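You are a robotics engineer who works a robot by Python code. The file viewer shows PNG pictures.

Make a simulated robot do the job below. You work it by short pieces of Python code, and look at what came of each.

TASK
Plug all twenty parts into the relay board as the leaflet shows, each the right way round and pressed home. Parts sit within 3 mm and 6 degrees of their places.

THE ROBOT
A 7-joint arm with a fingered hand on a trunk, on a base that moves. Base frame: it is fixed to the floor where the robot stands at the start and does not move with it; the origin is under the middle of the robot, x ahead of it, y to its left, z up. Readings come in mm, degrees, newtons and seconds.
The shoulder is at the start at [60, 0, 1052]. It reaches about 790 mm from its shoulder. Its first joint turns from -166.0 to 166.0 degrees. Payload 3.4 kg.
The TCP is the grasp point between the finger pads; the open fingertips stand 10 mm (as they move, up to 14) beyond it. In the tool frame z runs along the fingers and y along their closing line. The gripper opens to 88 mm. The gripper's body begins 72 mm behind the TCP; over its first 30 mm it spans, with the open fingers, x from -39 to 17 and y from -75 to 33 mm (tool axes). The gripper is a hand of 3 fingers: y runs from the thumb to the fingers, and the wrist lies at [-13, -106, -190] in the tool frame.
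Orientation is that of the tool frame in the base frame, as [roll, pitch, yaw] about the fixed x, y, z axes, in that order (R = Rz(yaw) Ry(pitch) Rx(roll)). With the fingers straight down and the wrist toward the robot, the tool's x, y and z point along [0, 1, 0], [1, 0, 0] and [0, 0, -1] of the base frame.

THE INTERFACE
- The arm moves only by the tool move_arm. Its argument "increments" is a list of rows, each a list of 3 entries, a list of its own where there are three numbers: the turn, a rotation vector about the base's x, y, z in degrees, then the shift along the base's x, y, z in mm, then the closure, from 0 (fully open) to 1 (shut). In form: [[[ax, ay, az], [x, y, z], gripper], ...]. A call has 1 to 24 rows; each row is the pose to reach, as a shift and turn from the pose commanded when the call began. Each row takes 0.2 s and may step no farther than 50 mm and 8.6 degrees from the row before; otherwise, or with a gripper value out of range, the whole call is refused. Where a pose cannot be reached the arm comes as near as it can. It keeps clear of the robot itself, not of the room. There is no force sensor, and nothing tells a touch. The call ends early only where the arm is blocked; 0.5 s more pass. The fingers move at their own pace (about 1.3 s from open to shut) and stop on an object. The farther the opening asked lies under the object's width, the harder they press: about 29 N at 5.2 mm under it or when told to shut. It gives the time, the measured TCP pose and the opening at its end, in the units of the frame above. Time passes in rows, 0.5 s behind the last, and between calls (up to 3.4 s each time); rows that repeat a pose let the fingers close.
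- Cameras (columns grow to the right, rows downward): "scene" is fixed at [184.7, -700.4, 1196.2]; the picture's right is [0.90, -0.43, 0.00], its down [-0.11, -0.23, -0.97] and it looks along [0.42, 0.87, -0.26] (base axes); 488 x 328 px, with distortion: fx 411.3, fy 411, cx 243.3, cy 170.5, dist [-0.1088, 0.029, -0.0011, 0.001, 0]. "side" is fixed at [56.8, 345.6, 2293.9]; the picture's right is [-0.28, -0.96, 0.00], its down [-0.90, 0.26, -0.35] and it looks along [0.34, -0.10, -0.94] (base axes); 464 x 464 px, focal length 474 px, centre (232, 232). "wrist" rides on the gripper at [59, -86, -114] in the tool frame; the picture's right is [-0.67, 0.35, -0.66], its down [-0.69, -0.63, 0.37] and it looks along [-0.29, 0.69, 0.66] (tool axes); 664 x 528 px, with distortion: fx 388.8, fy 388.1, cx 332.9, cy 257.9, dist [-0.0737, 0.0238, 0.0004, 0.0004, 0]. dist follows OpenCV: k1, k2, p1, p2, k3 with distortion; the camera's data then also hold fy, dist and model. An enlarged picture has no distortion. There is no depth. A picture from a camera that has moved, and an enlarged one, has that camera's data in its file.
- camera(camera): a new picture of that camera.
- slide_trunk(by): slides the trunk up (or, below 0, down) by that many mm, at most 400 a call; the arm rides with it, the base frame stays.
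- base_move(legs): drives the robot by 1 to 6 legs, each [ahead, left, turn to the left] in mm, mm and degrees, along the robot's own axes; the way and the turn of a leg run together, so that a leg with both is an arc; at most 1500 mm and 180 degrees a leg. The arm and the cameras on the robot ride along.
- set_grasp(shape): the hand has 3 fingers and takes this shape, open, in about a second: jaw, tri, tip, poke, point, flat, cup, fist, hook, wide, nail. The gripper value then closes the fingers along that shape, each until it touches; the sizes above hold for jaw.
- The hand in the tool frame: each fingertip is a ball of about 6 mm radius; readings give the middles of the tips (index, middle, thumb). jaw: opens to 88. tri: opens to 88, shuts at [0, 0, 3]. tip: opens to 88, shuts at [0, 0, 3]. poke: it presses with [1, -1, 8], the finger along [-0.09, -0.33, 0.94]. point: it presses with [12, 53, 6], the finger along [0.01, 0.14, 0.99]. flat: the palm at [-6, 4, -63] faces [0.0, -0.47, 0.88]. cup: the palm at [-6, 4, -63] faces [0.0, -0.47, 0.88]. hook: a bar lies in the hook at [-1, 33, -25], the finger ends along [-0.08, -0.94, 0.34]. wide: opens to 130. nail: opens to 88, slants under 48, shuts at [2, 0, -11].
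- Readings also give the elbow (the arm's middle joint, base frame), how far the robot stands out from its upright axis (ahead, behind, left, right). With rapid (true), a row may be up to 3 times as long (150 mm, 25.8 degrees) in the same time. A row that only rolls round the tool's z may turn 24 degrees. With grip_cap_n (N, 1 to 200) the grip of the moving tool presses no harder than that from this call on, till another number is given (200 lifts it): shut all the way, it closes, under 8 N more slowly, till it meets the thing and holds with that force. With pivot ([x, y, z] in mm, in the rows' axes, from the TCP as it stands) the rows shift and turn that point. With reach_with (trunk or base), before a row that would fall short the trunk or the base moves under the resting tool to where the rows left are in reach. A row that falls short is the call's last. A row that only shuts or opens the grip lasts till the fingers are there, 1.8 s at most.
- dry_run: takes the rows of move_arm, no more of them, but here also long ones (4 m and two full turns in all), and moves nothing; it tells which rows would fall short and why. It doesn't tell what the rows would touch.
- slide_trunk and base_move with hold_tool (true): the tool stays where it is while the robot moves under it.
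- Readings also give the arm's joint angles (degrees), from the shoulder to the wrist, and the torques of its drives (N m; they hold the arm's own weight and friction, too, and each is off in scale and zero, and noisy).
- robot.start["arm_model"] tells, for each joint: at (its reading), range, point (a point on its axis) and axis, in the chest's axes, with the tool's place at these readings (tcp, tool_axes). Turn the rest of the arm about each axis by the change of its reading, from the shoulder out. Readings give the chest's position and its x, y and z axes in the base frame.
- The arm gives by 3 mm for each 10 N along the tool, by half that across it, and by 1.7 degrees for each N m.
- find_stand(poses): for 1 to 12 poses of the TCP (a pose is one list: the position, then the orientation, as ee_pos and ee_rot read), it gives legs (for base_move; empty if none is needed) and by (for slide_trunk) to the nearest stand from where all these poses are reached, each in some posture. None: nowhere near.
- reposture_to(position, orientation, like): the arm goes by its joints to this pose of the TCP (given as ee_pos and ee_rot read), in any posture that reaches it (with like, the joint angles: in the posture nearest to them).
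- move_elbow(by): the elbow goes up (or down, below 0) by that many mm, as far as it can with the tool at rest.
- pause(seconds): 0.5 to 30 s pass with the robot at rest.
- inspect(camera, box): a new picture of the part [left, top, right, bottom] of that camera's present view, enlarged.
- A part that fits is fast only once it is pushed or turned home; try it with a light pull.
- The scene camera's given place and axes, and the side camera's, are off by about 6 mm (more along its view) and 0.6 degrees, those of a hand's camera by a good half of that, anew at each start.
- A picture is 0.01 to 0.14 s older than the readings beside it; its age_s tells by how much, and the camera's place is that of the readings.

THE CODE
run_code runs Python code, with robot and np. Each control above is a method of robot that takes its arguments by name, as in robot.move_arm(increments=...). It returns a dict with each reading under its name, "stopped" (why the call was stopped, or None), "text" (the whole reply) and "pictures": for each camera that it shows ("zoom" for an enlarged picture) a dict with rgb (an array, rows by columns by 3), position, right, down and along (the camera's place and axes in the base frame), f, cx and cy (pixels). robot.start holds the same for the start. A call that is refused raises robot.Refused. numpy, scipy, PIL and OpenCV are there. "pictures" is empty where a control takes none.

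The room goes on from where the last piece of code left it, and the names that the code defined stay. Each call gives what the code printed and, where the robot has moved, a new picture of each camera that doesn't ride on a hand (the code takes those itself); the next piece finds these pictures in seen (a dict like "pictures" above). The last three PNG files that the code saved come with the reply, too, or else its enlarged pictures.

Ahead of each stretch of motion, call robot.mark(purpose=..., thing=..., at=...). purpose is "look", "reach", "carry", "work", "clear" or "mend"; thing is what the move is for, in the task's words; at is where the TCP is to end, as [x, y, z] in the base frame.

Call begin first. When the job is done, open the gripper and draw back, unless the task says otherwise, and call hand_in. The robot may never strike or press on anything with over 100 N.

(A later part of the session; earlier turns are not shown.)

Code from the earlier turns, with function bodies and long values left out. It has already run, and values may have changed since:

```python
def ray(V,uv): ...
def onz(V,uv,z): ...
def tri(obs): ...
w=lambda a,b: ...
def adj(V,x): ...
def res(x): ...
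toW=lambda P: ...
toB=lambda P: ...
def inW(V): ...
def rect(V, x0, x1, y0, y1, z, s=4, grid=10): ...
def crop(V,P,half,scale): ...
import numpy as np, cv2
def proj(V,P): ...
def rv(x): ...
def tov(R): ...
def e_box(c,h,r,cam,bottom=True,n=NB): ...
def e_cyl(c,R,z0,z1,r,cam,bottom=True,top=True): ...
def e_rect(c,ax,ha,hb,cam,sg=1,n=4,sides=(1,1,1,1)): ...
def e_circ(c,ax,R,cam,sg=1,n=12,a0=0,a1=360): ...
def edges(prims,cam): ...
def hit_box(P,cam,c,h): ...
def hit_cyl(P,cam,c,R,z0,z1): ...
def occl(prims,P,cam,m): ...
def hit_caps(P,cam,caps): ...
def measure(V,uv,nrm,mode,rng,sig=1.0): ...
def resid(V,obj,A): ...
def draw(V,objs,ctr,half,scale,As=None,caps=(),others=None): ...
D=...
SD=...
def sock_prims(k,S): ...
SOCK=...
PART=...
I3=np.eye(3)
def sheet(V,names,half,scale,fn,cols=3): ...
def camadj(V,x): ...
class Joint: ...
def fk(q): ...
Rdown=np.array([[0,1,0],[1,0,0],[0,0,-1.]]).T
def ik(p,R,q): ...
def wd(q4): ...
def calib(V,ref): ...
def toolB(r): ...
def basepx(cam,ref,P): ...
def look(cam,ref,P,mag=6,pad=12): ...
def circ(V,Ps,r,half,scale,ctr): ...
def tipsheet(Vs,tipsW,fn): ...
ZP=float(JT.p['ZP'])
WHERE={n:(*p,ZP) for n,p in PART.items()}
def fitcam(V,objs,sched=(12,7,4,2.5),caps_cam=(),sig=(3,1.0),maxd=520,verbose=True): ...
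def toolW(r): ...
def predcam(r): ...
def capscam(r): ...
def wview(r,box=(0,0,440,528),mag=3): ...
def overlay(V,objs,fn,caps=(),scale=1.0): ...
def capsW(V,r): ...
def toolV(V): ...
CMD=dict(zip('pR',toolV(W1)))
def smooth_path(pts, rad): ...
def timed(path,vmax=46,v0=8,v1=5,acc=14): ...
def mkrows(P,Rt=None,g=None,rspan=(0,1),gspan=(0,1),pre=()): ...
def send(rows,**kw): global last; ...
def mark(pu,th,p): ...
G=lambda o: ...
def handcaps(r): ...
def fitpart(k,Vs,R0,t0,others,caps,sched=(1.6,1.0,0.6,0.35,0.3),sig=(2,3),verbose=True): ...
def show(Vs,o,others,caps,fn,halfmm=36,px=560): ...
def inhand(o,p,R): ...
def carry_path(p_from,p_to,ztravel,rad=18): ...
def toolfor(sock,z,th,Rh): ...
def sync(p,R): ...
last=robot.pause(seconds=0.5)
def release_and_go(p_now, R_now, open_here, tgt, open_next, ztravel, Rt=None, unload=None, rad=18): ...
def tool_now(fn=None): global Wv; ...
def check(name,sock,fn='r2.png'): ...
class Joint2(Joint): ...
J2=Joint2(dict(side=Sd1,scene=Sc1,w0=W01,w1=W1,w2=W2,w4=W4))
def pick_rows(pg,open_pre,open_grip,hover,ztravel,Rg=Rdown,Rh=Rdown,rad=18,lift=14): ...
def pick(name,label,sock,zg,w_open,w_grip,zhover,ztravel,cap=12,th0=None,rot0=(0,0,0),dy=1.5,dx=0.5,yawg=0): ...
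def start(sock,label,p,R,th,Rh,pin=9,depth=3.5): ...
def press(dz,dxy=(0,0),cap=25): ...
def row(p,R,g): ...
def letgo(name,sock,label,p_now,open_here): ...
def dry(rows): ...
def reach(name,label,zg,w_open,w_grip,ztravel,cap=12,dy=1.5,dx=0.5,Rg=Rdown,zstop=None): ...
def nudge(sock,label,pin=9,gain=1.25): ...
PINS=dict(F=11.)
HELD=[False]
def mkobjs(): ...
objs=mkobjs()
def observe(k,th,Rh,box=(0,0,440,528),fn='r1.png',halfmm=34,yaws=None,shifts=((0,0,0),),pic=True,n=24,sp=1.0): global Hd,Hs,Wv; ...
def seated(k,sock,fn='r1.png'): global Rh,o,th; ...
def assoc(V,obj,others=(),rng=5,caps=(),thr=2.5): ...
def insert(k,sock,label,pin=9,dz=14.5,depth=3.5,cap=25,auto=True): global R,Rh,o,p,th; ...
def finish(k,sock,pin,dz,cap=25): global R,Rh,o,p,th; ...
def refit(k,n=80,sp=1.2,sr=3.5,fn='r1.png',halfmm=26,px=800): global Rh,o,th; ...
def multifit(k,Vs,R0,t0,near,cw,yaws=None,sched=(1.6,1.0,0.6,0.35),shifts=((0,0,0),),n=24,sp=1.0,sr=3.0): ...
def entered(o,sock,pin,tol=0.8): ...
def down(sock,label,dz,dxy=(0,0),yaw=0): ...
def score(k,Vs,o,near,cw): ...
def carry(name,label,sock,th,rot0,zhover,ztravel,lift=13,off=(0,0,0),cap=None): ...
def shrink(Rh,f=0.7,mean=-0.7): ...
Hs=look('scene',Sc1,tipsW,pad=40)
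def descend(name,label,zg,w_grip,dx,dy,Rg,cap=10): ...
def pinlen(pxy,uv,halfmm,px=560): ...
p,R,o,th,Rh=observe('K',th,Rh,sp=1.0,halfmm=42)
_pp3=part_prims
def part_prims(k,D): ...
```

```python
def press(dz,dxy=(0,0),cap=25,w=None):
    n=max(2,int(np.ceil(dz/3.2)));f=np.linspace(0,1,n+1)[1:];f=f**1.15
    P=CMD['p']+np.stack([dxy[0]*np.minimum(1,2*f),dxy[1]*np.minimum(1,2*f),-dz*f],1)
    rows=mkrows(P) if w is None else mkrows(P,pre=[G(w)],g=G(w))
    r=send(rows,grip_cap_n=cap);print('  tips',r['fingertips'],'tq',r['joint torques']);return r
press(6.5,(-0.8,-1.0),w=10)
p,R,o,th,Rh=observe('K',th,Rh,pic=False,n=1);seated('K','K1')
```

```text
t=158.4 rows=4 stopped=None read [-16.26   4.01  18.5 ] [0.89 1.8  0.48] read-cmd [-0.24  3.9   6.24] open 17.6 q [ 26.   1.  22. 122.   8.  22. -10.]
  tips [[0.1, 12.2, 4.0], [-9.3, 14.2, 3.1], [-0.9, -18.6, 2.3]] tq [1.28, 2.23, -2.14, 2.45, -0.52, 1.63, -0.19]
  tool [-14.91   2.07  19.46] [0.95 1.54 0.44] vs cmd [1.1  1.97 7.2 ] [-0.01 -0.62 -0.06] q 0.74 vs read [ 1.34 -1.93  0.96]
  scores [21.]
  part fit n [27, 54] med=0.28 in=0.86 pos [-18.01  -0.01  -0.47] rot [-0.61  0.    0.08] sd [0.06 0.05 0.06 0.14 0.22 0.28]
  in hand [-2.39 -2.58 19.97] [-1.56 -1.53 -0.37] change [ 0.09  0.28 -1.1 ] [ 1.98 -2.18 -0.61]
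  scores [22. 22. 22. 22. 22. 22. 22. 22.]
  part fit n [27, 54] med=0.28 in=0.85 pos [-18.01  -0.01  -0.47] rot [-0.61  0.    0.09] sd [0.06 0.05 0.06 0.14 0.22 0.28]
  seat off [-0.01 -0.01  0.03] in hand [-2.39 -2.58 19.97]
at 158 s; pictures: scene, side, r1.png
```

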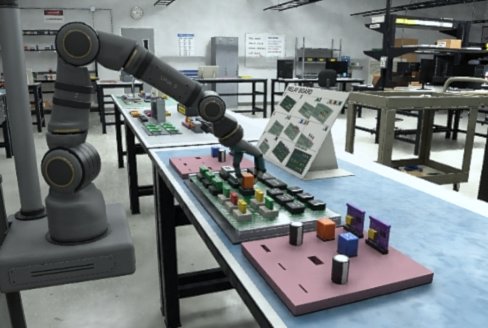

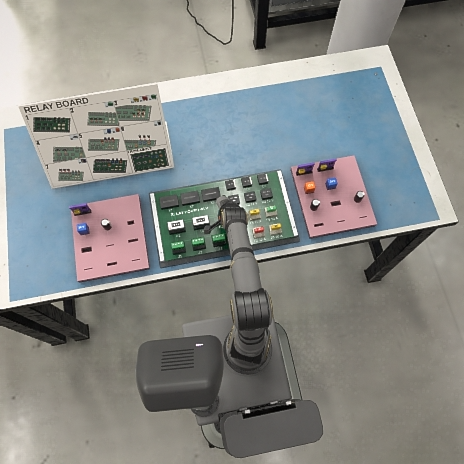

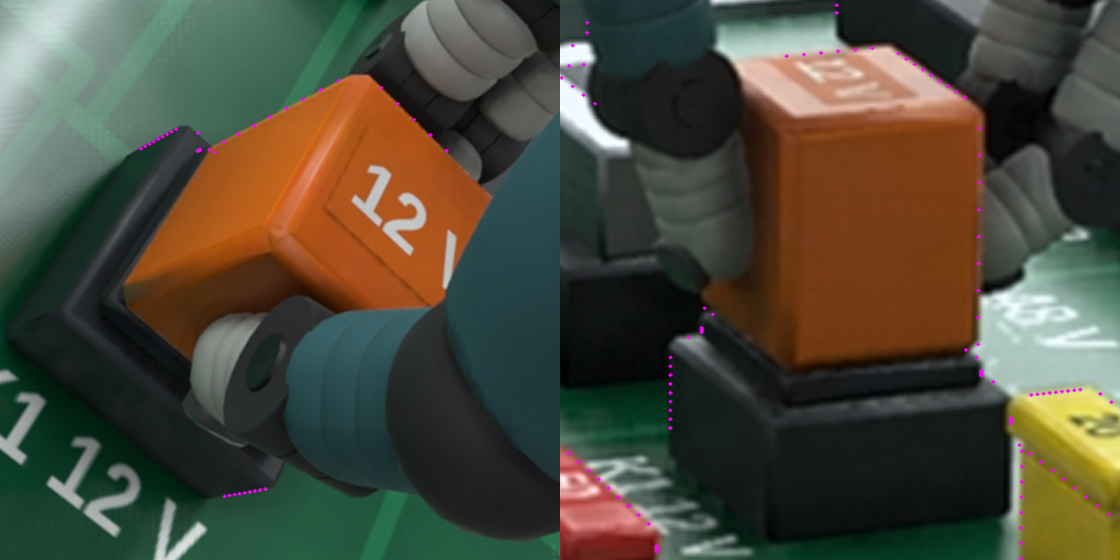

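```python
def letgo(name,sock,label,p_now,open_here,rise=0):
    u=p_now-CMD['p'];u[2]-=0.3;p1=CMD['p']+u
    mark('clear',label+' in '+sock,p1+[0,0,rise])
    rows=[row(CMD['p']+u*0.6,CMD['R'],CMD['g']),row(p1,CMD['R'],CMD['g']),row(p1,CMD['R'],G(open_here))]
    if rise: rows+=[row(q,CMD['R'],G(open_here)) for q in timed(np.array([p1,p1+[0,0,rise]]),v0=9,v1=8,acc=12)]
    send(rows)
    WHERE[name]=(*SOCK[sock],-0.5);globals()['objs']=mkobjs()
letgo('K12L','K1','12 V relay',p,37,rise=45)
pa,Ra=toolW(last)
mark('reach','24 V relay for K2',[32.5,451,8])
last=robot.base_move(legs=[[90,15,0]]);print(last['text'])
p,R=tool_now('r1.png');sync(p,R)
```

```text
t=161.0 rows=7 stopped=None read [-14.95   6.32  61.8 ] [1.09 2.5  0.29] read-cmd [-0.04  4.25 -2.36] open 37.2 q [ 25.  -3.  21. 117.   8.  32. -10.]
time_s: 162.2
ee_pos: [721.7, 219.0, 943.3]
ee_rot: [-177.5, -1.1, 85.3]
opening: 37.2
shape: jaw
fingertips: [[5.1, 23.8, 3.6], [-8.9, 23.9, 2.9], [-0.9, -25.1, 3.1]]
joint angles: [25.4, -3.0, 21.4, 117.0, 8.2, 31.5, -9.5]
joint torques: [0.0, -4.98, -0.34, -4.2, 0.12, -0.56, -0.02]
elbow: [331.6, 260.8, 1234.9]
trunk travel left (down, up): [-445.0, 145.0]
robot x, y, heading: [247.2, 266.3, -5.1]
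stands out: [530.0, 279.0, 279.0, 277.0]
chest position: [248.4, 263.4, 971.9]
chest axes: [[0.9962, -0.0876, 0.0011], [0.0876, 0.9962, -0.0005], [-0.0011, 0.0006, 1.0]]
  cam fit n=264 med=0.50 in=0.72 shift [-0.47  0.33  0.14  0.42  0.2   0.02] sd [0.19 0.06 0.07]
  tool [77.94 17.31 63.41] [1.14 2.07 0.38] vs cmd [92.85 15.24 -0.75] [ 0.17 -0.08 -0.13]
at 162 s; pictures: scene, side, r1.png
```

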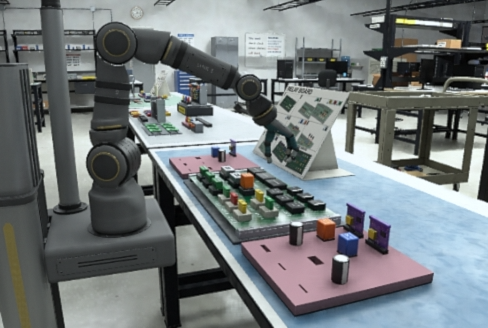

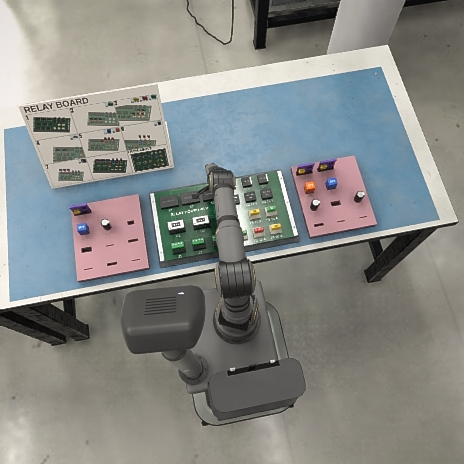

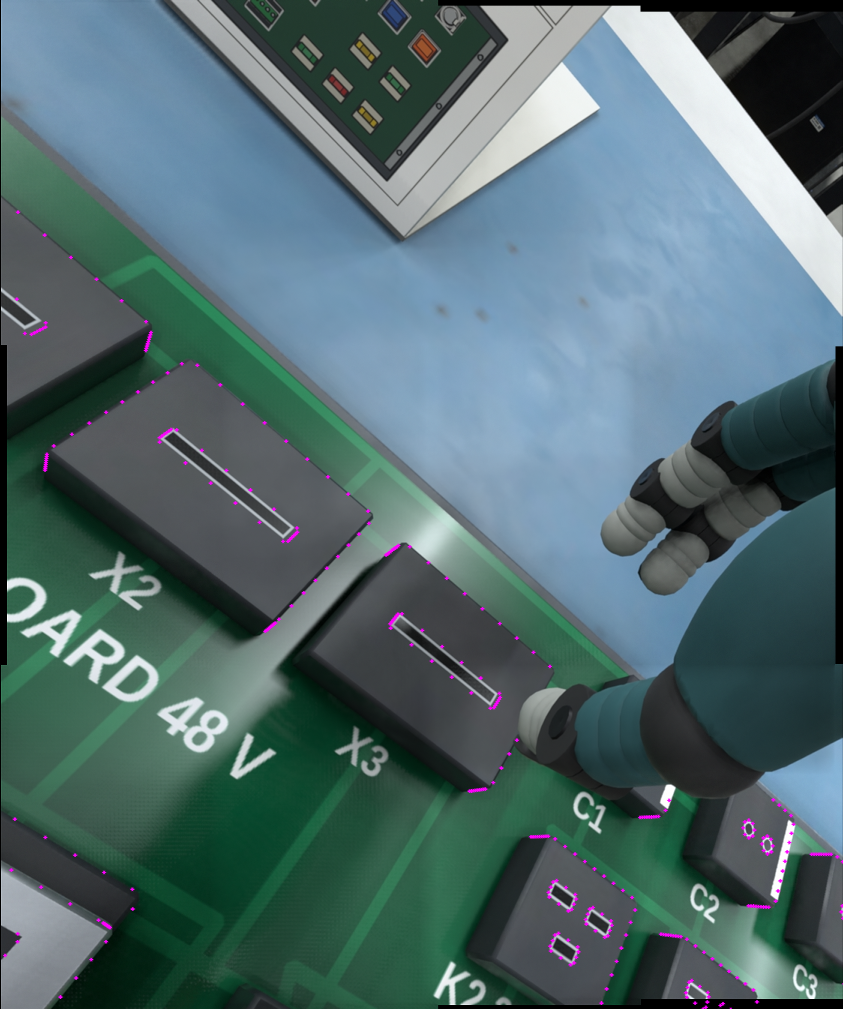

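```python
SD.update(xx=1.95,xy=17.95,ring=2.58,kx=2.02,ky=4.27);objs=mkobjs()
def reach(name,label,zg,w_open,w_grip,ztravel,cap=12,dy=1.5,dx=0.5,Rg=Rdown,zstop=None):
    pg=np.array([PART[name][0]+dx,PART[name][1]+dy,ZP+zg if zstop is None else zstop]);high=CMD['p'][2]>=ztravel-2
    path=smooth_path([CMD['p'],[pg[0],pg[1],ztravel],pg],16) if high else carry_path(CMD['p'],pg,ztravel,16)
    P=timed(path,v0=9,v1=4,acc=12);n=len(P);w=tov(Rg@CMD['R'].T);rows=[]
    for i,q in enumerate(P):
        f=float(np.clip((i-1)/max(1,n-5),0,1));rows.append(row(q,rv(w*f)@CMD['R'],CMD['g'] if i<2 or abs(CMD['g']-G(w_open))<0.036 else G(w_open)))
    if zstop is None: rows.append(row(pg,Rg,G(w_grip)))
    dry(rows);mark('reach',label,pg);send(rows,grip_cap_n=cap);print('  tips',last['fingertips'])
reach('K24L','24 V relay for K2',30,37,18,56,dy=0.5,dx=-0.3,cap=10,Rg=rv([0,0,0])@Rdown)
check('K12L','K1')
assert last['opening']>18.5
th,Rh=carry('K24L','24 V relay','K2',(-1.5,-1.8,28),(-0.8,-1,-0.5),15,68,lift=14,off=(0.5,0.8,-0.5),cap=8)
p,R,o,th,Rh=observe('K',th,Rh,sp=1.0,halfmm=42)
```

```text
t=167.0 rows=16 stopped=None read [ 31.55 452.48   8.3 ] [-0.2   0.5  -0.13] read-cmd [-0.65  1.98 -1.37] open 21.0 q [-34.  45.  40.  70. -66.  67.  86.]
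  tips [[4.6, 15.9, 3.6], [-9.4, 16.5, 3.1], [0.5, -16.3, 2.3]]
  part fit n [64, 64] med=0.25 in=0.94 pos [-18.16  -0.18  -0.21] rot [0.08 0.5  0.29] sd [0.06 0.06 0.06 0.2  0.26 0.28]
  K12L in K1: off [-0.16 -0.18  0.03] [0.08 0.5  0.29]
t=171.0 rows=17 stopped=None read [ 42.66 -39.65  41.4 ] [0.4  1.2  0.47] read-cmd [-0.11  3.42 -1.08] open 22.4 q [ 11.  -7.  -4. 126.  20.  28. -31.]
  tips [[4.6, 15.9, 3.6], [-10.2, 17.2, 2.9], [0.2, -18.6, 2.6]]
  tool [ 43.22 -43.1   42.55] [0.38 0.86 0.59] vs cmd [ 0.44 -0.03  0.06] [-0.42 -0.14  0.09] q 0.86 vs read [ 0.56 -3.45  1.15]
  scores [16. 15. 15. 15. 15. 14. 14. 14.]
  part fit n [31, 105] med=0.37 in=0.80 pos [ 41.25 -44.74  13.75] rot [-0.42  1.87  3.94] sd [0.05 0.05 0.06 0.17 0.15 0.27]
  in hand [-1.8  -1.56 28.81] [-0.82  1.02  3.34] change [-0.3   0.24  0.81] [-0.04  2.05  3.83]
at 171 s; pictures: scene, side, r2.png, r1.png
```

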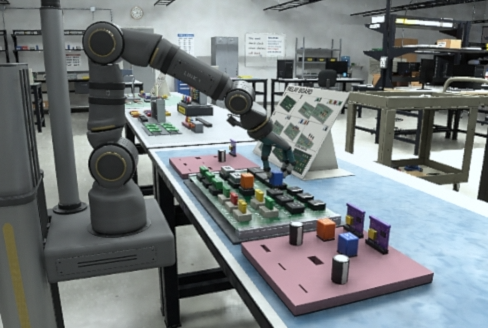

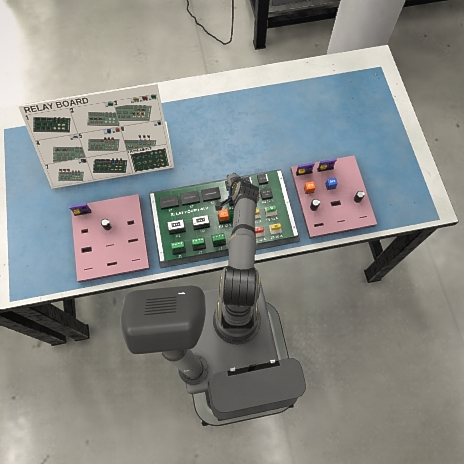

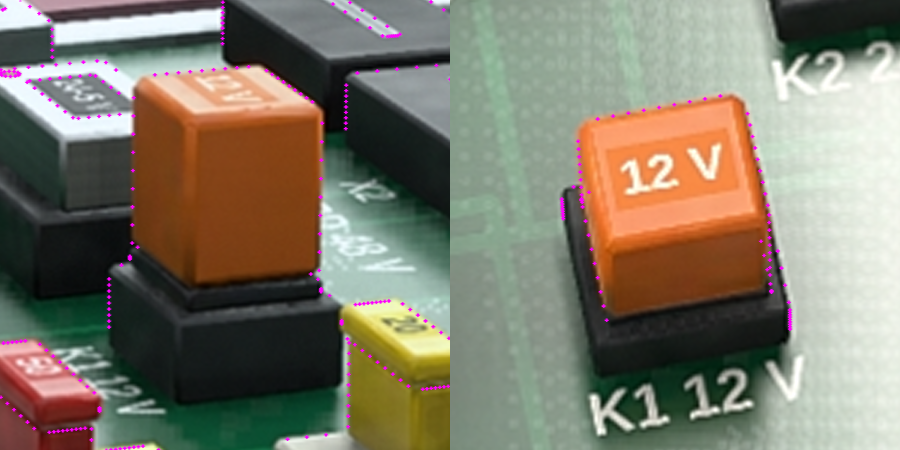

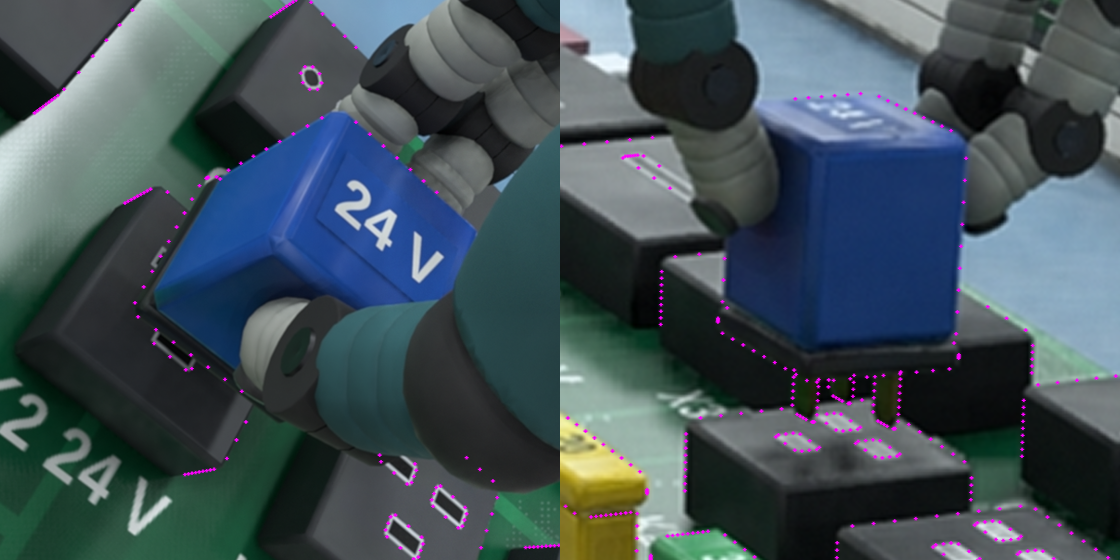

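```python
def e_pts(c,P,T,cam): 
    v=cam-np.asarray(c);return P,T,np.full(len(P),v[2]/np.linalg.norm(v)>0.45)
def edges(prims,cam):
    out=[];md=[]
    for p_ in prims:
        k=p_[0];kw=dict(p_[-1]) if isinstance(p_[-1],dict) else {};a=p_[1:-1] if isinstance(p_[-1],dict) else p_[1:]
        mode=kw.pop('mode',0);use=kw.pop('use',True)
        e={'box':e_box,'cyl':e_cyl,'rect':e_rect,'circ':e_circ,'pts':e_pts}[k](*a,cam,**kw);out.append((e[0],e[1],e[2]&use));md.append(np.full(len(e[0]),mode))
    return [np.concatenate([o_[i] for o_ in out]) for i in range(3)]+[np.concatenate(md)]
W0f=J2.view('w0');Sdf=J2.view('side');Scf=J2.view('scene')
def toptex(V,n,z,s=12): x,y=PART[n];return rect(V,x-6,x+6,y-11,y+11,ZP+z,s,0).astype(np.float32).min(2)
for n in('K24R','K12R'):
    for z in(35.8,36.1,36.4,36.7):
        a,b,c=[toptex(V,n,z) for V in(W0f,Sdf,Scf)];win=cv2.createHanningWindow(a.shape[::-1],cv2.CV_32F)
        def sh(a,b):
            m=cv2.matchTemplate(a,b[18:-18,18:-18],cv2.TM_CCOEFF_NORMED);i=np.unravel_index(m.argmax(),m.shape);return (np.array(i)-18)/12
        print(n,z,sh(a,b),sh(a,c))
def textpts(n,z):
    s=12;a=cv2.GaussianBlur(toptex(W0f,n,z,s),(0,0),1.2);lev=(np.percentile(a,97)+np.percentile(a,20))/2
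    up=cv2.resize(a,None,fx=4,fy=4,interpolation=cv2.INTER_CUBIC);cs,_=cv2.findContours((up>lev).astype(np.uint8),cv2.RETR_LIST,cv2.CHAIN_APPROX_NONE);P=[];T=[]
    for c in cs:
        c=(c[:,0].astype(float)+0.5)/4-0.5
        if len(c)<150 or c.min()<4 or c[:,0].max()>a.shape[1]-5 or c[:,1].max()>a.shape[0]-5: continue
        for i in range(0,len(c),40):
            t1=c[(i+18)%len(c)]-c[i];t0=c[i]-c[i-18]
            if t1@t0<0.93*np.linalg.norm(t1)*np.linalg.norm(t0): continue
            t=t0+t1;t/=np.linalg.norm(t);P.append([6-c[i,1]/s,11-c[i,0]/s,z]);T.append([-t[1],-t[0],0])
    return np.array(P),np.array(T)
TXT={n[:3]:textpts(n,36.35) for n in('K24R','K12R')};print({k:len(v[0]) for k,v in TXT.items()})
CUR=['K24']
_pp4=part_prims
def part_prims(k,D):
    pr=_pp4(k,D)
    if k=='K' and CUR[0]: pr=pr+[('pts',(0,0,36.35),*TXT[CUR[0]])]
    return pr
def mkobjs():
    HELD[0]=False;c=CUR[0];o_={}
    for n in PART:
        if WHERE[n] is not None: CUR[0]=n[:3] if n[0]=='K' else None;o_[n]=(part_prims(n[0],D),I3,np.array(WHERE[n],float))
    o_.update({n:(sock_prims(n[0],SD),I3,np.array([*q,0.])) for n,q in SOCK.items()});HELD[0]=True;CUR[0]=c;return o_
objs=mkobjs();refit('K',n=30,sp=0.7,sr=2.5,halfmm=36,px=800)
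```

```text
K24R 35.8 [-0.25 -0.17] [0.08 0.75]
K24R 36.1 [-0.08 -0.08] [0.   0.17]
K24R 36.4 [0.08 0.  ] [-0.17 -0.42]
K24R 36.7 [0.25 0.08] [-0.25 -1.  ]
K12R 35.8 [-0.25 -0.25] [0.08 1.  ]
K12R 36.1 [-0.08 -0.08] [0.   0.42]
K12R 36.4 [0.08 0.  ] [-0.08 -0.25]
K12R 36.7 [0.25 0.17] [-0.17 -0.83]
{'K24': 63, 'K12': 59}
  scores [28. 27. 27. 27. 27. 27. 27. 27.]
  part fit n [70, 105] med=0.37 in=0.79 pos [ 41.01 -45.33  13.88] rot [-1.56  2.42  2.69] sd [0.04 0.03 0.06 0.07 0.09 0.21]
  in hand [-2.39 -1.81 28.68] [-1.94  1.57  2.08]
at 171 s; pictures: r1.png
```

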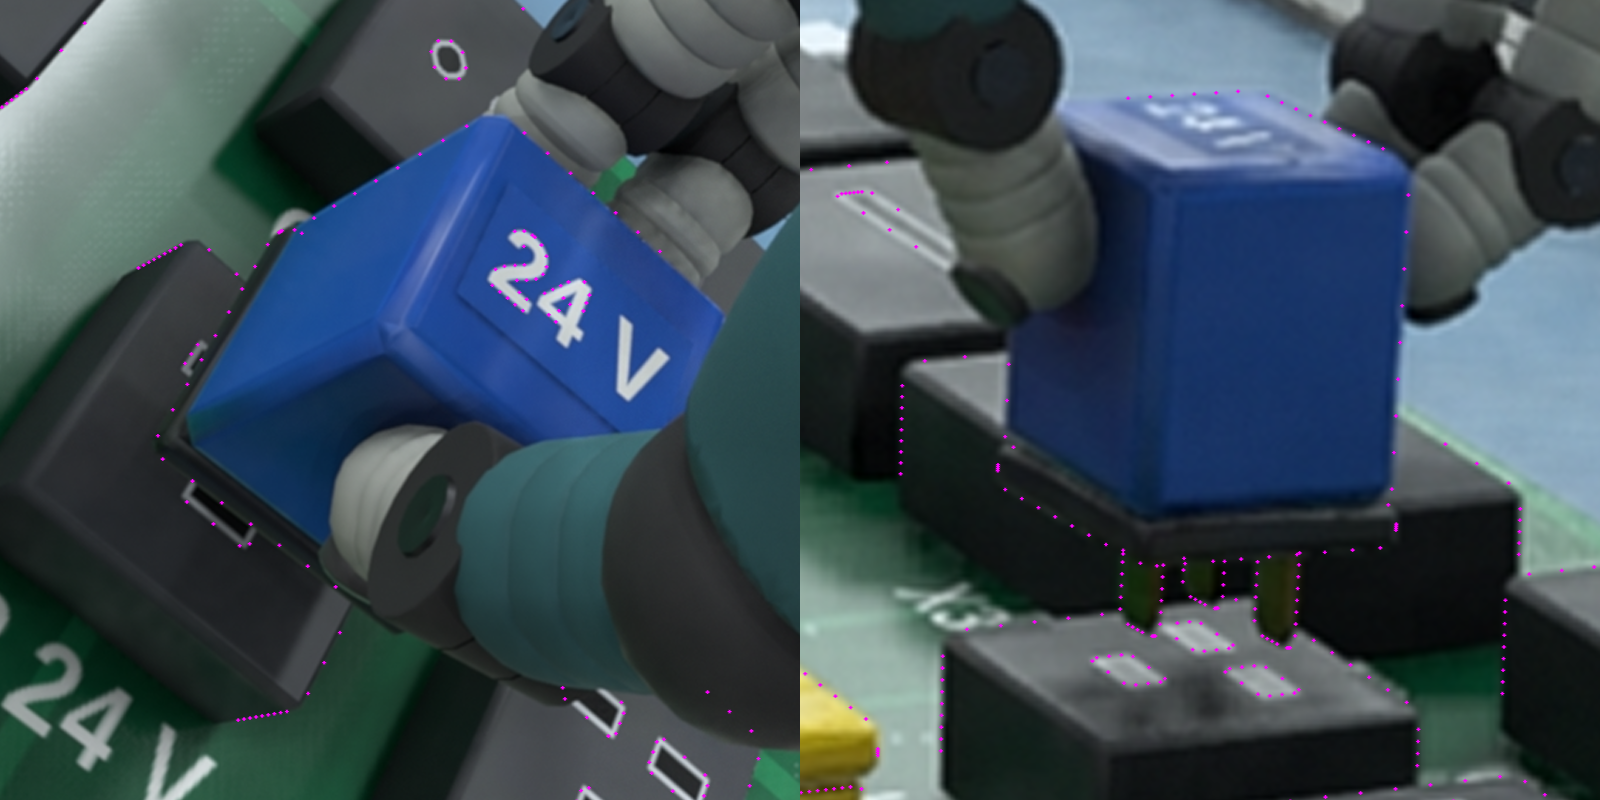

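```python
TXT={n[:3]:textpts(n,36.25) for n in('K24R','K12R')};objs=mkobjs()
def finish(k,sock,pin,dz,cap=25,w=None):
    global p,R,o,th,Rh
    e=(p-CMD['p'])[:2];top=o[1]@[0,0,th[2]+pin];dxy=np.clip(-e*0.3-top[:2]*0.6-[0.3,0.2],-0.9,0.9)
    press(dz,dxy,cap,w)
    p,R,o,th,Rh=observe(k,th,Rh,pic=False,n=1);z=seated(k,sock,'r3.png');return z<-0.15
def insert(k,sock,label,pin=9,dz=14.5,depth=3.5,cap=25,w=None):
    global p,R,o,th,Rh
    start(sock,label,p,R,th,Rh,pin,depth)
    p,R,o,th,Rh=observe(k,th,Rh,shifts=((0,0,0),(0,0,2)),fn='r1.png')
    if not entered(o,sock,pin): return False
    return finish(k,sock,pin,dz,cap,w)
refit('K',n=10,sp=0.3,sr=1.0,fn='r2.png',halfmm=36,px=300);Rh=shrink(Rh,0.7,0)
print(insert('K','K2','24 V relay',10,17,w=10))
```

```text
scores [28. 28. 28. 28. 28. 28. 28. 28.]
  part fit n [71, 104] med=0.37 in=0.79 pos [ 40.99 -45.32  13.88] rot [-1.48  2.41  2.66] sd [0.04 0.03 0.06 0.07 0.09 0.21]
  in hand [-2.39 -1.82 28.69] [-1.86  1.56  2.06]
t=172.7 rows=6 stopped=None read [ 39.2  -40.25  35.8 ] [ 1.98 -1.22 -1.45] read-cmd [-1.88  3.34  0.51] open 22.7 q [ 10.  -8.  -6. 129.  25.  24. -34.]
  tool [ 40.28 -43.35  36.08] [ 1.94 -1.54 -1.49] vs cmd [-0.8   0.24  0.8 ] [ 0.08  0.02 -0.05] q 0.78 vs read [ 1.08 -3.1   0.28]
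  scores [38. 38. 38. 38. 38. 38. 38. 38.]
  part fit n [66, 76] med=0.30 in=0.87 pos [ 39.65 -44.79   7.77] rot [-0.11 -1.13  0.38] sd [0.04 0.03 0.06 0.08 0.09 0.21]
  in hand [-2.43 -1.34 28.22] [-2.03  0.41  1.89] change [-0.04  0.48 -0.47] [-0.15 -1.14  0.47]
  tip off [-0.15  0.19] z 7.77 rot [-0.11 -1.13  0.38] OK
t=174.5 rows=7 stopped=None read [ 41.37 -39.76  25.9 ] [ 1.98 -1.32 -1.35] read-cmd [-0.11  4.14  7.61] open 18.9 q [ 10.  -7.  -7. 130.  28.  22. -37.]
  tips [[1.4, 15.3, 2.4], [-9.3, 16.0, 2.8], [-1.2, -17.0, 1.6]] tq [1.65, 3.58, -2.31, 2.3, -0.82, 0.33, -0.25]
  tool [ 41.49 -43.3   26.82] [ 1.93 -1.75 -1.36] vs cmd [0.01 0.6  8.53] [ 0.07 -0.2   0.08] q 0.77 vs read [ 0.12 -3.54  0.92]
  scores [5.]
  part fit n [51, 54] med=0.38 in=0.70 pos [ 39.91 -45.13  -0.33] rot [-0.54 -0.03 -1.47] sd [0.04 0.04 0.06 0.1  0.11 0.24]
  in hand [-2.79 -2.35 27.02] [-2.49  1.69 -0.11] change [-0.36 -1.02 -1.2 ] [-0.49  1.23 -2.02]
  scores [6. 5. 5. 5. 5. 5. 5. 5.]
  part fit n [51, 54] med=0.38 in=0.71 pos [ 39.91 -45.13  -0.33] rot [-0.54 -0.03 -1.46] sd [0.04 0.04 0.06 0.1  0.11 0.24]
  seat off [-0.09 -0.13  0.17] in hand [-2.79 -2.36 27.01]
True
at 174 s; pictures: scene, side, r2.png, r1.png, r3.png
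```

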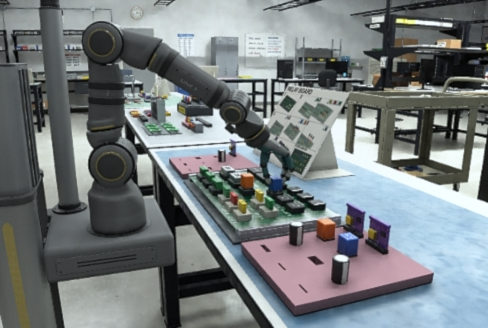

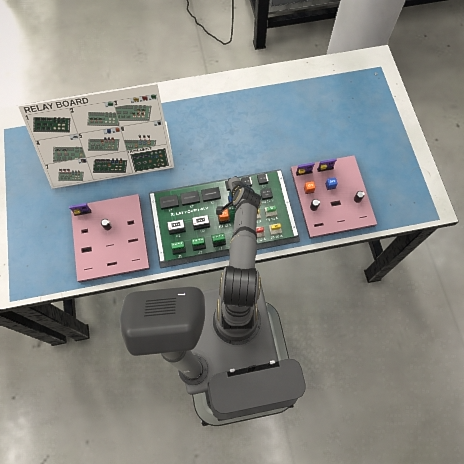

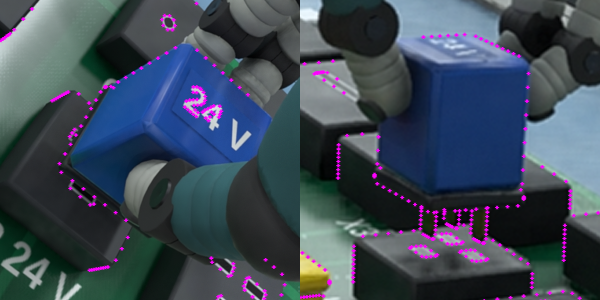

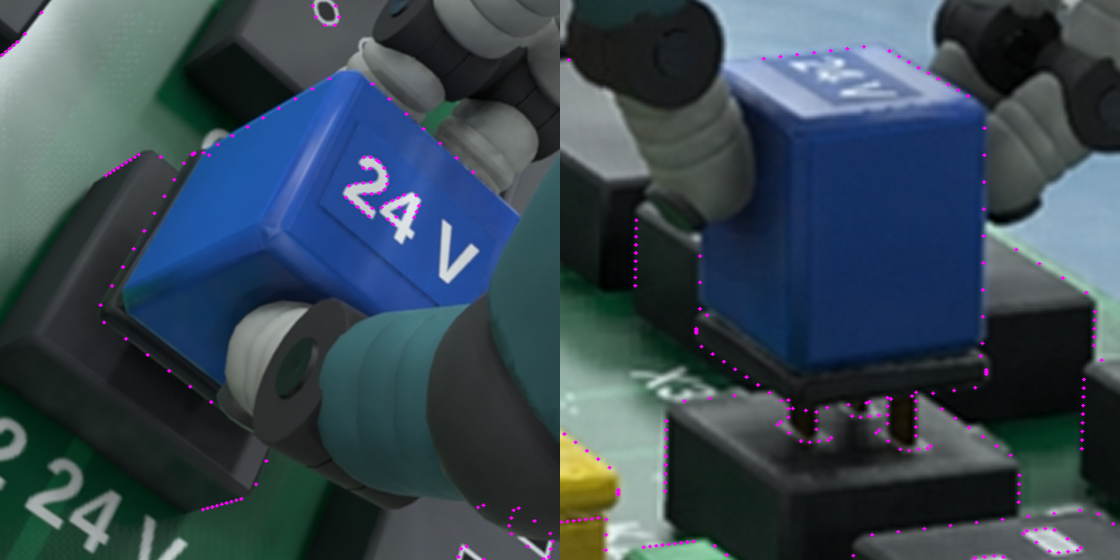

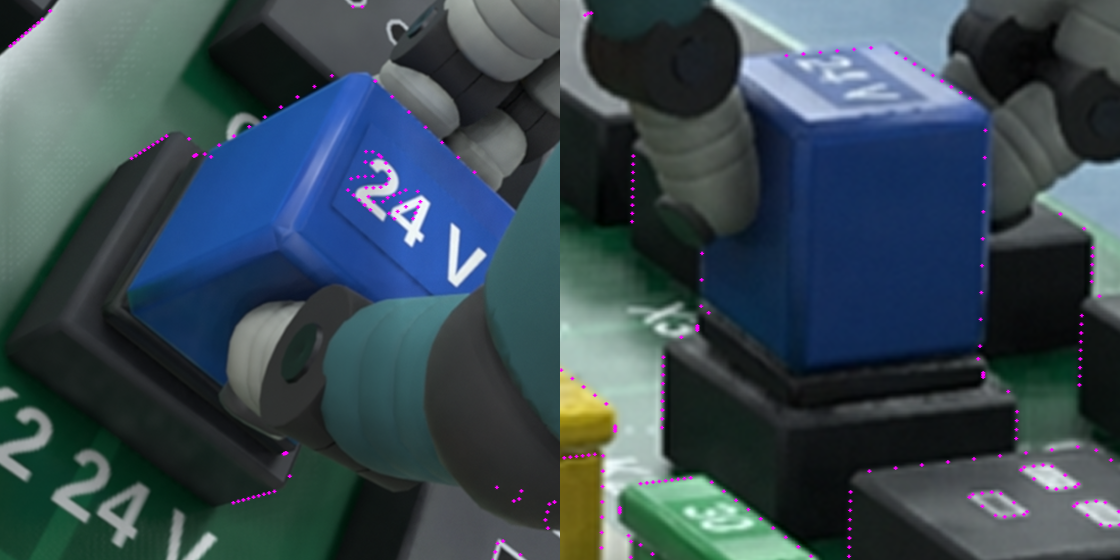

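```python
HELD[0]=False;refit('K',n=40,sp=0.7,sr=2.0,halfmm=34,px=750);HELD[0]=True
```

```text
scores [28. 28. 28. 28. 28. 28. 28. 28.]
  part fit n [69, 53] med=0.28 in=0.82 pos [ 39.82 -45.13  -0.06] rot [ 1.31 -0.39 -0.18] sd [0.04 0.03 0.06 0.09 0.1  0.22]
  in hand [-2.79 -2.43 26.74] [-0.63  1.38  1.16]
at 174 s; pictures: r1.png
```

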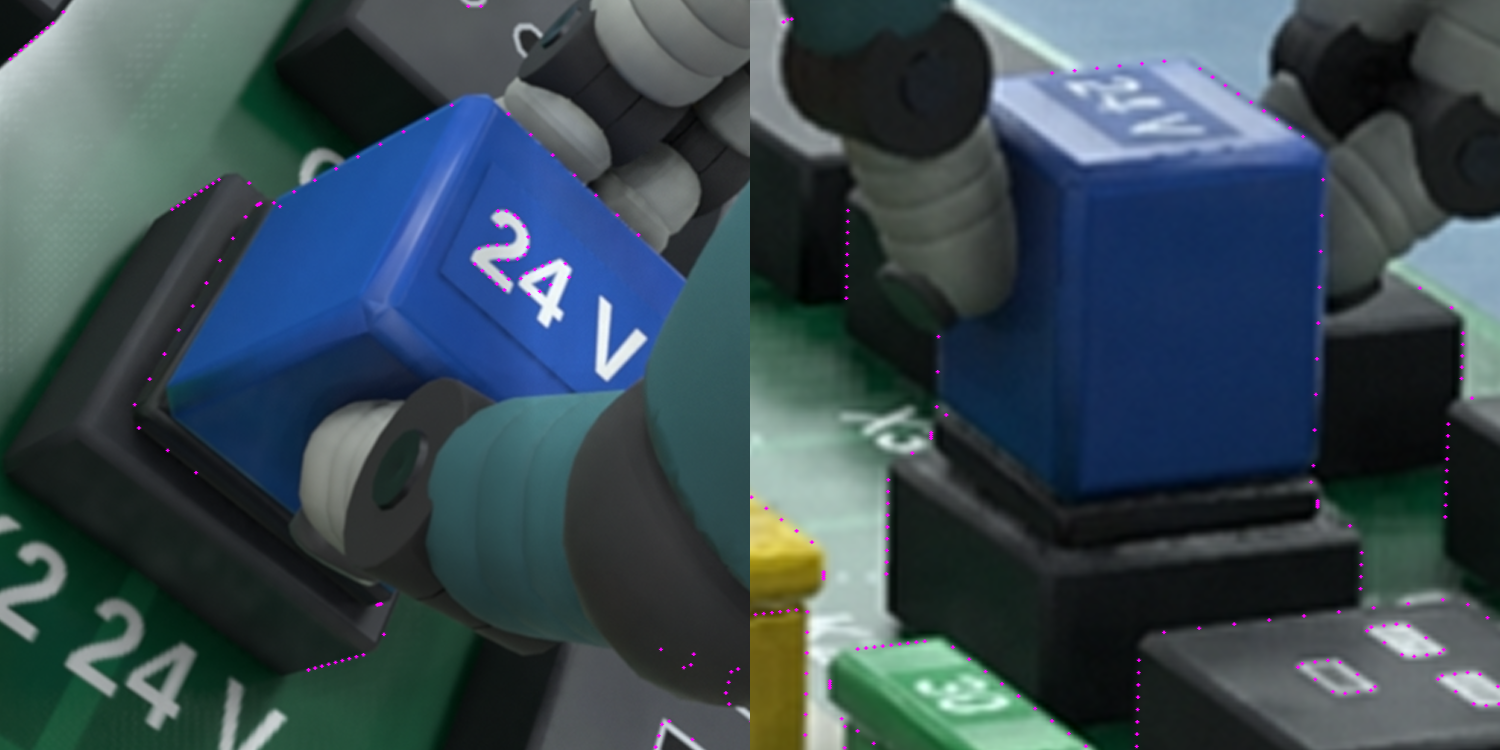

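```python
letgo('K24L','K2','24 V relay',p,37)
reach('K24R','24 V relay for K3',29.5,37,18,58,dy=1.5,dx=-0.3,cap=10,Rg=rv([0,0,0])@Rdown)
assert last['opening']>18.5
th,Rh=carry('K24R','24 V relay','K3',(-1.8,-1.7,28.3),(-1.2,0,0),15,67,lift=14,off=(0,-0.5,0),cap=8)
CUR[0]='K24';p,R,o,th,Rh=observe('K',th,Rh,sp=1.0,halfmm=42)
HELD[0]=False;check('K24L','K2');HELD[0]=True
```

```text
t=176.4 rows=3 stopped=None read [ 39.91 -40.29  25.7 ] [ 2.19 -1.03 -1.65] read-cmd [-1.58  3.01 -0.82] open 38.1 q [ 10.  -7.  -6. 130.  27.  22. -36.]
t=180.6 rows=14 stopped=None read [  31.27 -372.42    8.6 ] [ 0.2   0.3  -0.23] read-cmd [-0.93  1.08 -0.57] open 24.2 q [ 42.  39. -23.  74.  54.  60. -82.]
  tips [[5.4, 17.1, 3.0], [-10.4, 17.1, 3.3], [0.1, -17.4, 1.8]]
t=183.7 rows=13 stopped=None read [ 39.22 -98.25  43.7 ] [ 1.5   0.3  -0.03] read-cmd [-2.48  1.04  0.37] open 20.9 q [ 12.  -4. -14. 122.  31.  32. -48.]
  tips [[6.0, 15.1, 2.8], [-10.4, 17.1, 3.3], [0.0, -17.8, 3.3]]
  tool [  40.01 -100.     44.45] [ 1.27  0.17 -0.01] vs cmd [-1.69 -0.71  1.12] [ 0.07  0.17 -0.01] q 0.67 vs read [ 0.78 -1.75  0.75]
  scores [37. 37. 37. 37. 37. 37. 37. 37.]
  part fit n [70, 101] med=0.32 in=0.81 pos [ 39.79 -99.95  15.19] rot [ 0.26 -2.18  0.72] sd [0.04 0.02 0.05 0.07 0.08 0.2 ]
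  in hand [-0.6  -0.13 29.25] [-1.02 -2.34  0.75] change [1.2  1.57 0.95] [ 0.18 -2.34  0.78]
  part fit n [54, 119] med=0.25 in=0.92 pos [ 39.58 -45.54  -0.36] rot [-0.11  0.7  -0.15] sd [0.06 0.04 0.08 0.17 0.21 0.31]
  K24L in K2: off [-0.42 -0.54 -0.12] [-0.11  0.7  -0.15]
at 184 s; pictures: scene, side, r1.png, r2.png
```

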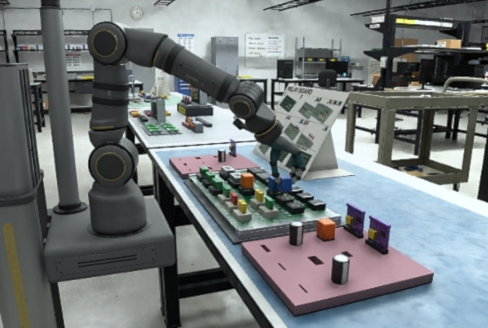

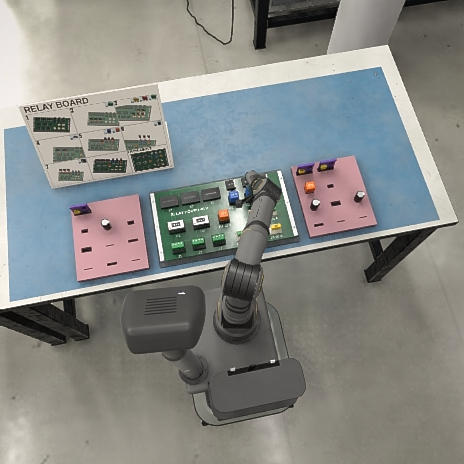

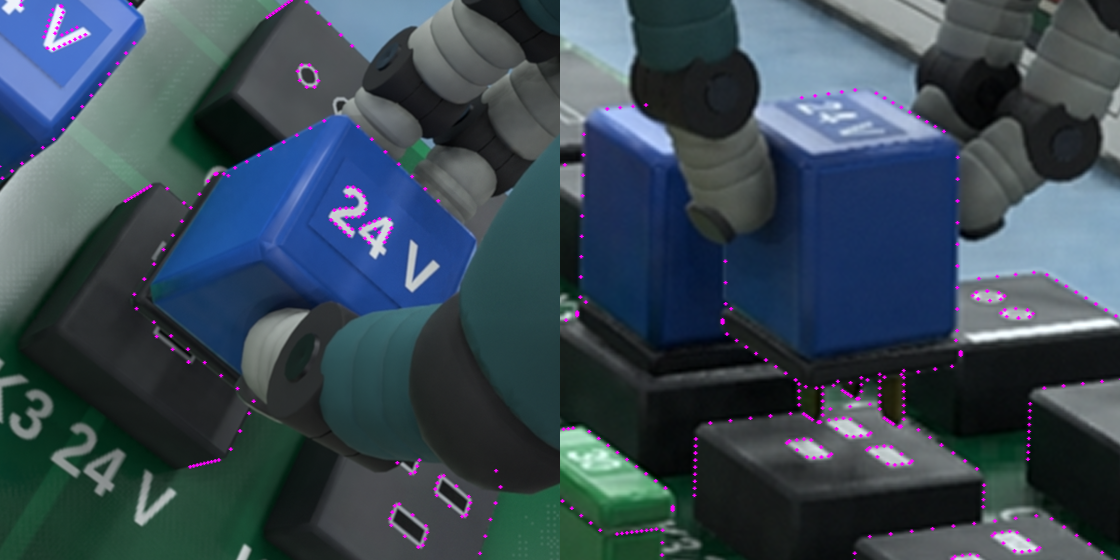

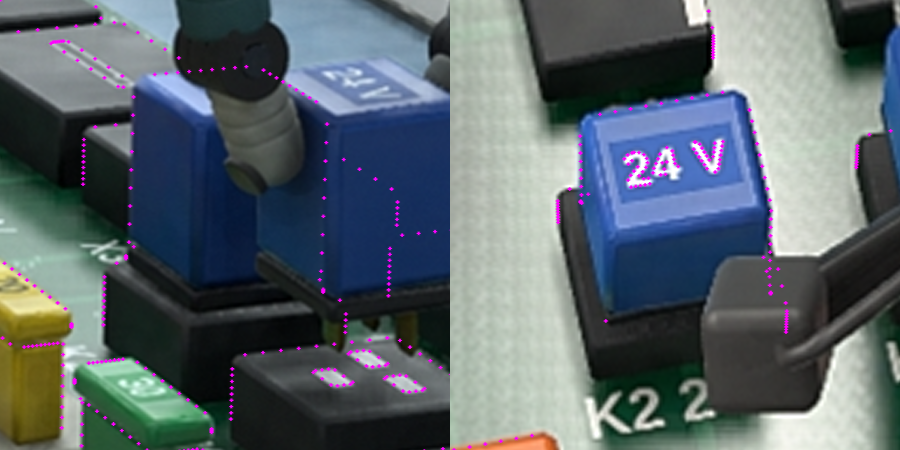

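```python
_fitcam=fitcam
def noedge(ob): return ([(q[:-1]+({**q[-1],'use':False},)) if isinstance(q[-1],dict) else q+({'use':False},) for q in ob[0]],ob[1],ob[2])
USEPLACED=[False]
def fitcam(V,objs,*a,**k):
    k['verbose']=True
    return _fitcam(V,{n:(noedge(q) if (n in PART and q[2][2]>-5 and not USEPLACED[0]) else q) for n,q in objs.items()},*a,**k)
p,R,o,th,Rh=observe('K',th,Rh,sp=0.5,n=8,halfmm=42,fn='r2.png')
```

```text
cam fit n=239 med=0.23 in=0.92 shift [-0.28  1.22 -0.2   0.08  0.13 -0.08] sd [0.09 0.06 0.07]
  tool [  40.03 -100.19   44.38] [1.39 0.18 0.03] vs cmd [-1.67 -0.89  1.05] [0.19 0.18 0.03] q 0.92 vs read [ 0.81 -1.93  0.68]
  scores [37. 37. 37. 37. 37. 37. 37. 37.]
  part fit n [72, 101] med=0.35 in=0.79 pos [  39.73 -100.05   15.24] rot [ 0.32 -2.18  0.85] sd [0.04 0.02 0.05 0.08 0.08 0.21]
  in hand [-0.57 -0.21 29.13] [-1.07 -2.35  0.85] change [ 0.03 -0.07 -0.12] [-0.06 -0.    0.09]
at 184 s; pictures: r2.png
```

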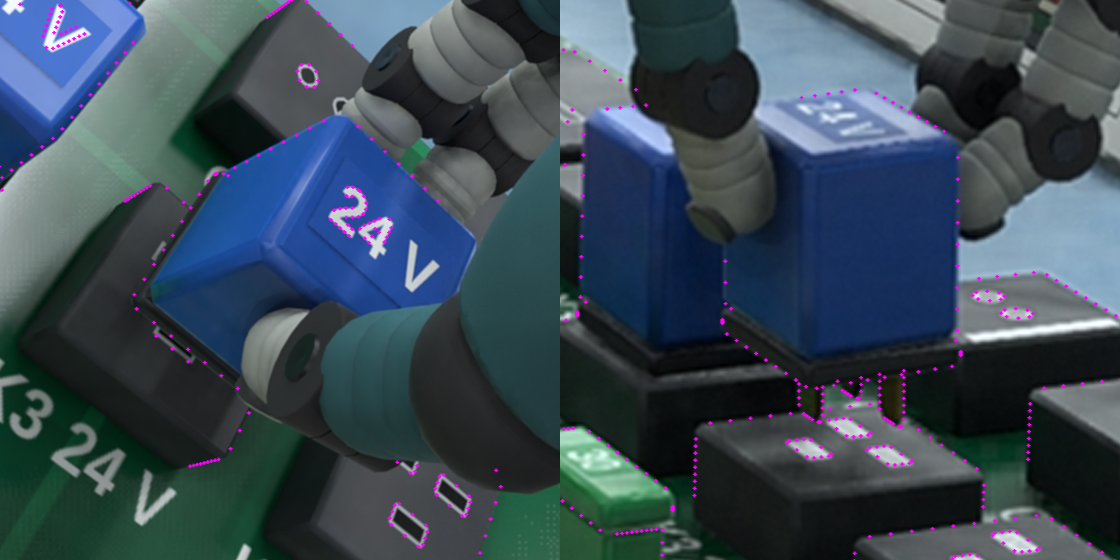

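```python
def seated(k,sock,fn='r1.png'):
    global o,th,Rh
    cw=capsW(Wv,last);t0=np.array([*SOCK[sock],-0.4]);near=[q for q in objs.values() if np.linalg.norm(q[2]-t0)<200]
    HELD[0]=False
    o,_=multifit(k,[Wv,Hs],I3,t0,near,cw,shifts=[(0,0,z) for z in(0,0.8,0,1.6,2.5,0,3.5,5)],n=24,sp=0.4,sr=1.4,sched=(1.0,0.6,0.35));HELD[0]=True
    th,Rh=inhand(o,p,R);print('  seat off',o[2]-t0,'in hand',th);show([Wv,Hs],o,near,cw,fn,34 if k!='X' else 48,560);return o[2][2]
Rh=shrink(Rh,0.7,0);print(insert('K','K3','24 V relay',10,16.2,w=12))
```

```text
t=185.2 rows=5 stopped=None read [ 40.48 -96.44  36.9 ] [ 1.31  2.69 -0.6 ] read-cmd [-0.93  3.54  1.29] open 20.9 q [ 12.  -2. -14. 121.  28.  32. -44.]
  cam fit n=240 med=0.24 in=0.94 shift [ 0.39  0.05 -1.4   0.23  0.23  0.02] sd [0.09 0.05 0.06]
  tool [ 42.37 -99.44  36.6 ] [ 1.26  2.37 -0.55] vs cmd [0.96 0.54 0.99] [0.19 0.02 0.04] q 0.94 vs read [ 1.89 -3.   -0.3 ]
  scores [39. 39. 39. 39. 39. 39. 39. 39.]
  part fit n [74, 76] med=0.32 in=0.83 pos [ 40.15 -99.52   7.82] rot [0.13 1.5  0.11] sd [0.04 0.03 0.06 0.07 0.09 0.18]
  in hand [-0.72 -1.02 28.84] [-1.14 -0.88  0.65] change [-0.15 -0.81 -0.3 ] [-0.08  1.47  0.04]
  tip off [-0.11  0.51] z 7.82 rot [0.13 1.5  0.11] OK
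t=186.9 rows=7 stopped=None read [ 41.22 -96.98  24.9 ] [ 1.21  2.29 -0.71] read-cmd [0.72 3.31 5.49] open 19.4 q [ 12.  -1. -14. 122.  30.  30. -47.]
  tips [[4.7, 15.5, 3.1], [-9.1, 16.8, 2.0], [-1.3, -16.1, 2.4]] tq [0.06, 1.67, -0.37, 1.34, -0.35, 0.3, -0.18]
  cam fit n=221 med=0.25 in=0.94 shift [-0.87  0.23  0.88  0.28  0.16 -0.06] sd [0.07 0.05 0.06]
  tool [ 41.9  -99.62  26.82] [ 1.17  2.01 -0.55] vs cmd [1.39 0.68 7.42] [ 0.1  -0.34  0.04] q 0.94 vs read [ 0.67 -2.64  1.92]
  scores [29.]
  part fit n [72, 50] med=0.27 in=0.89 pos [ 40.06 -99.57  -0.3 ] rot [0.7  0.83 0.76] sd [0.04 0.03 0.05 0.09 0.1  0.21]
  in hand [-0.52 -0.88 27.17] [-0.48 -1.17  1.31] change [ 0.21  0.13 -1.67] [ 0.66 -0.28  0.67]
  scores [30. 30. 30. 30. 29. 29. 29. 29.]
  part fit n [72, 50] med=0.27 in=0.89 pos [ 40.06 -99.57  -0.3 ] rot [0.7  0.83 0.76] sd [0.04 0.03 0.05 0.09 0.1  0.21]
  seat off [0.06 0.43 0.1 ] in hand [-0.52 -0.88 27.17]
True
at 187 s; pictures: scene, side, r1.png, r3.png
```

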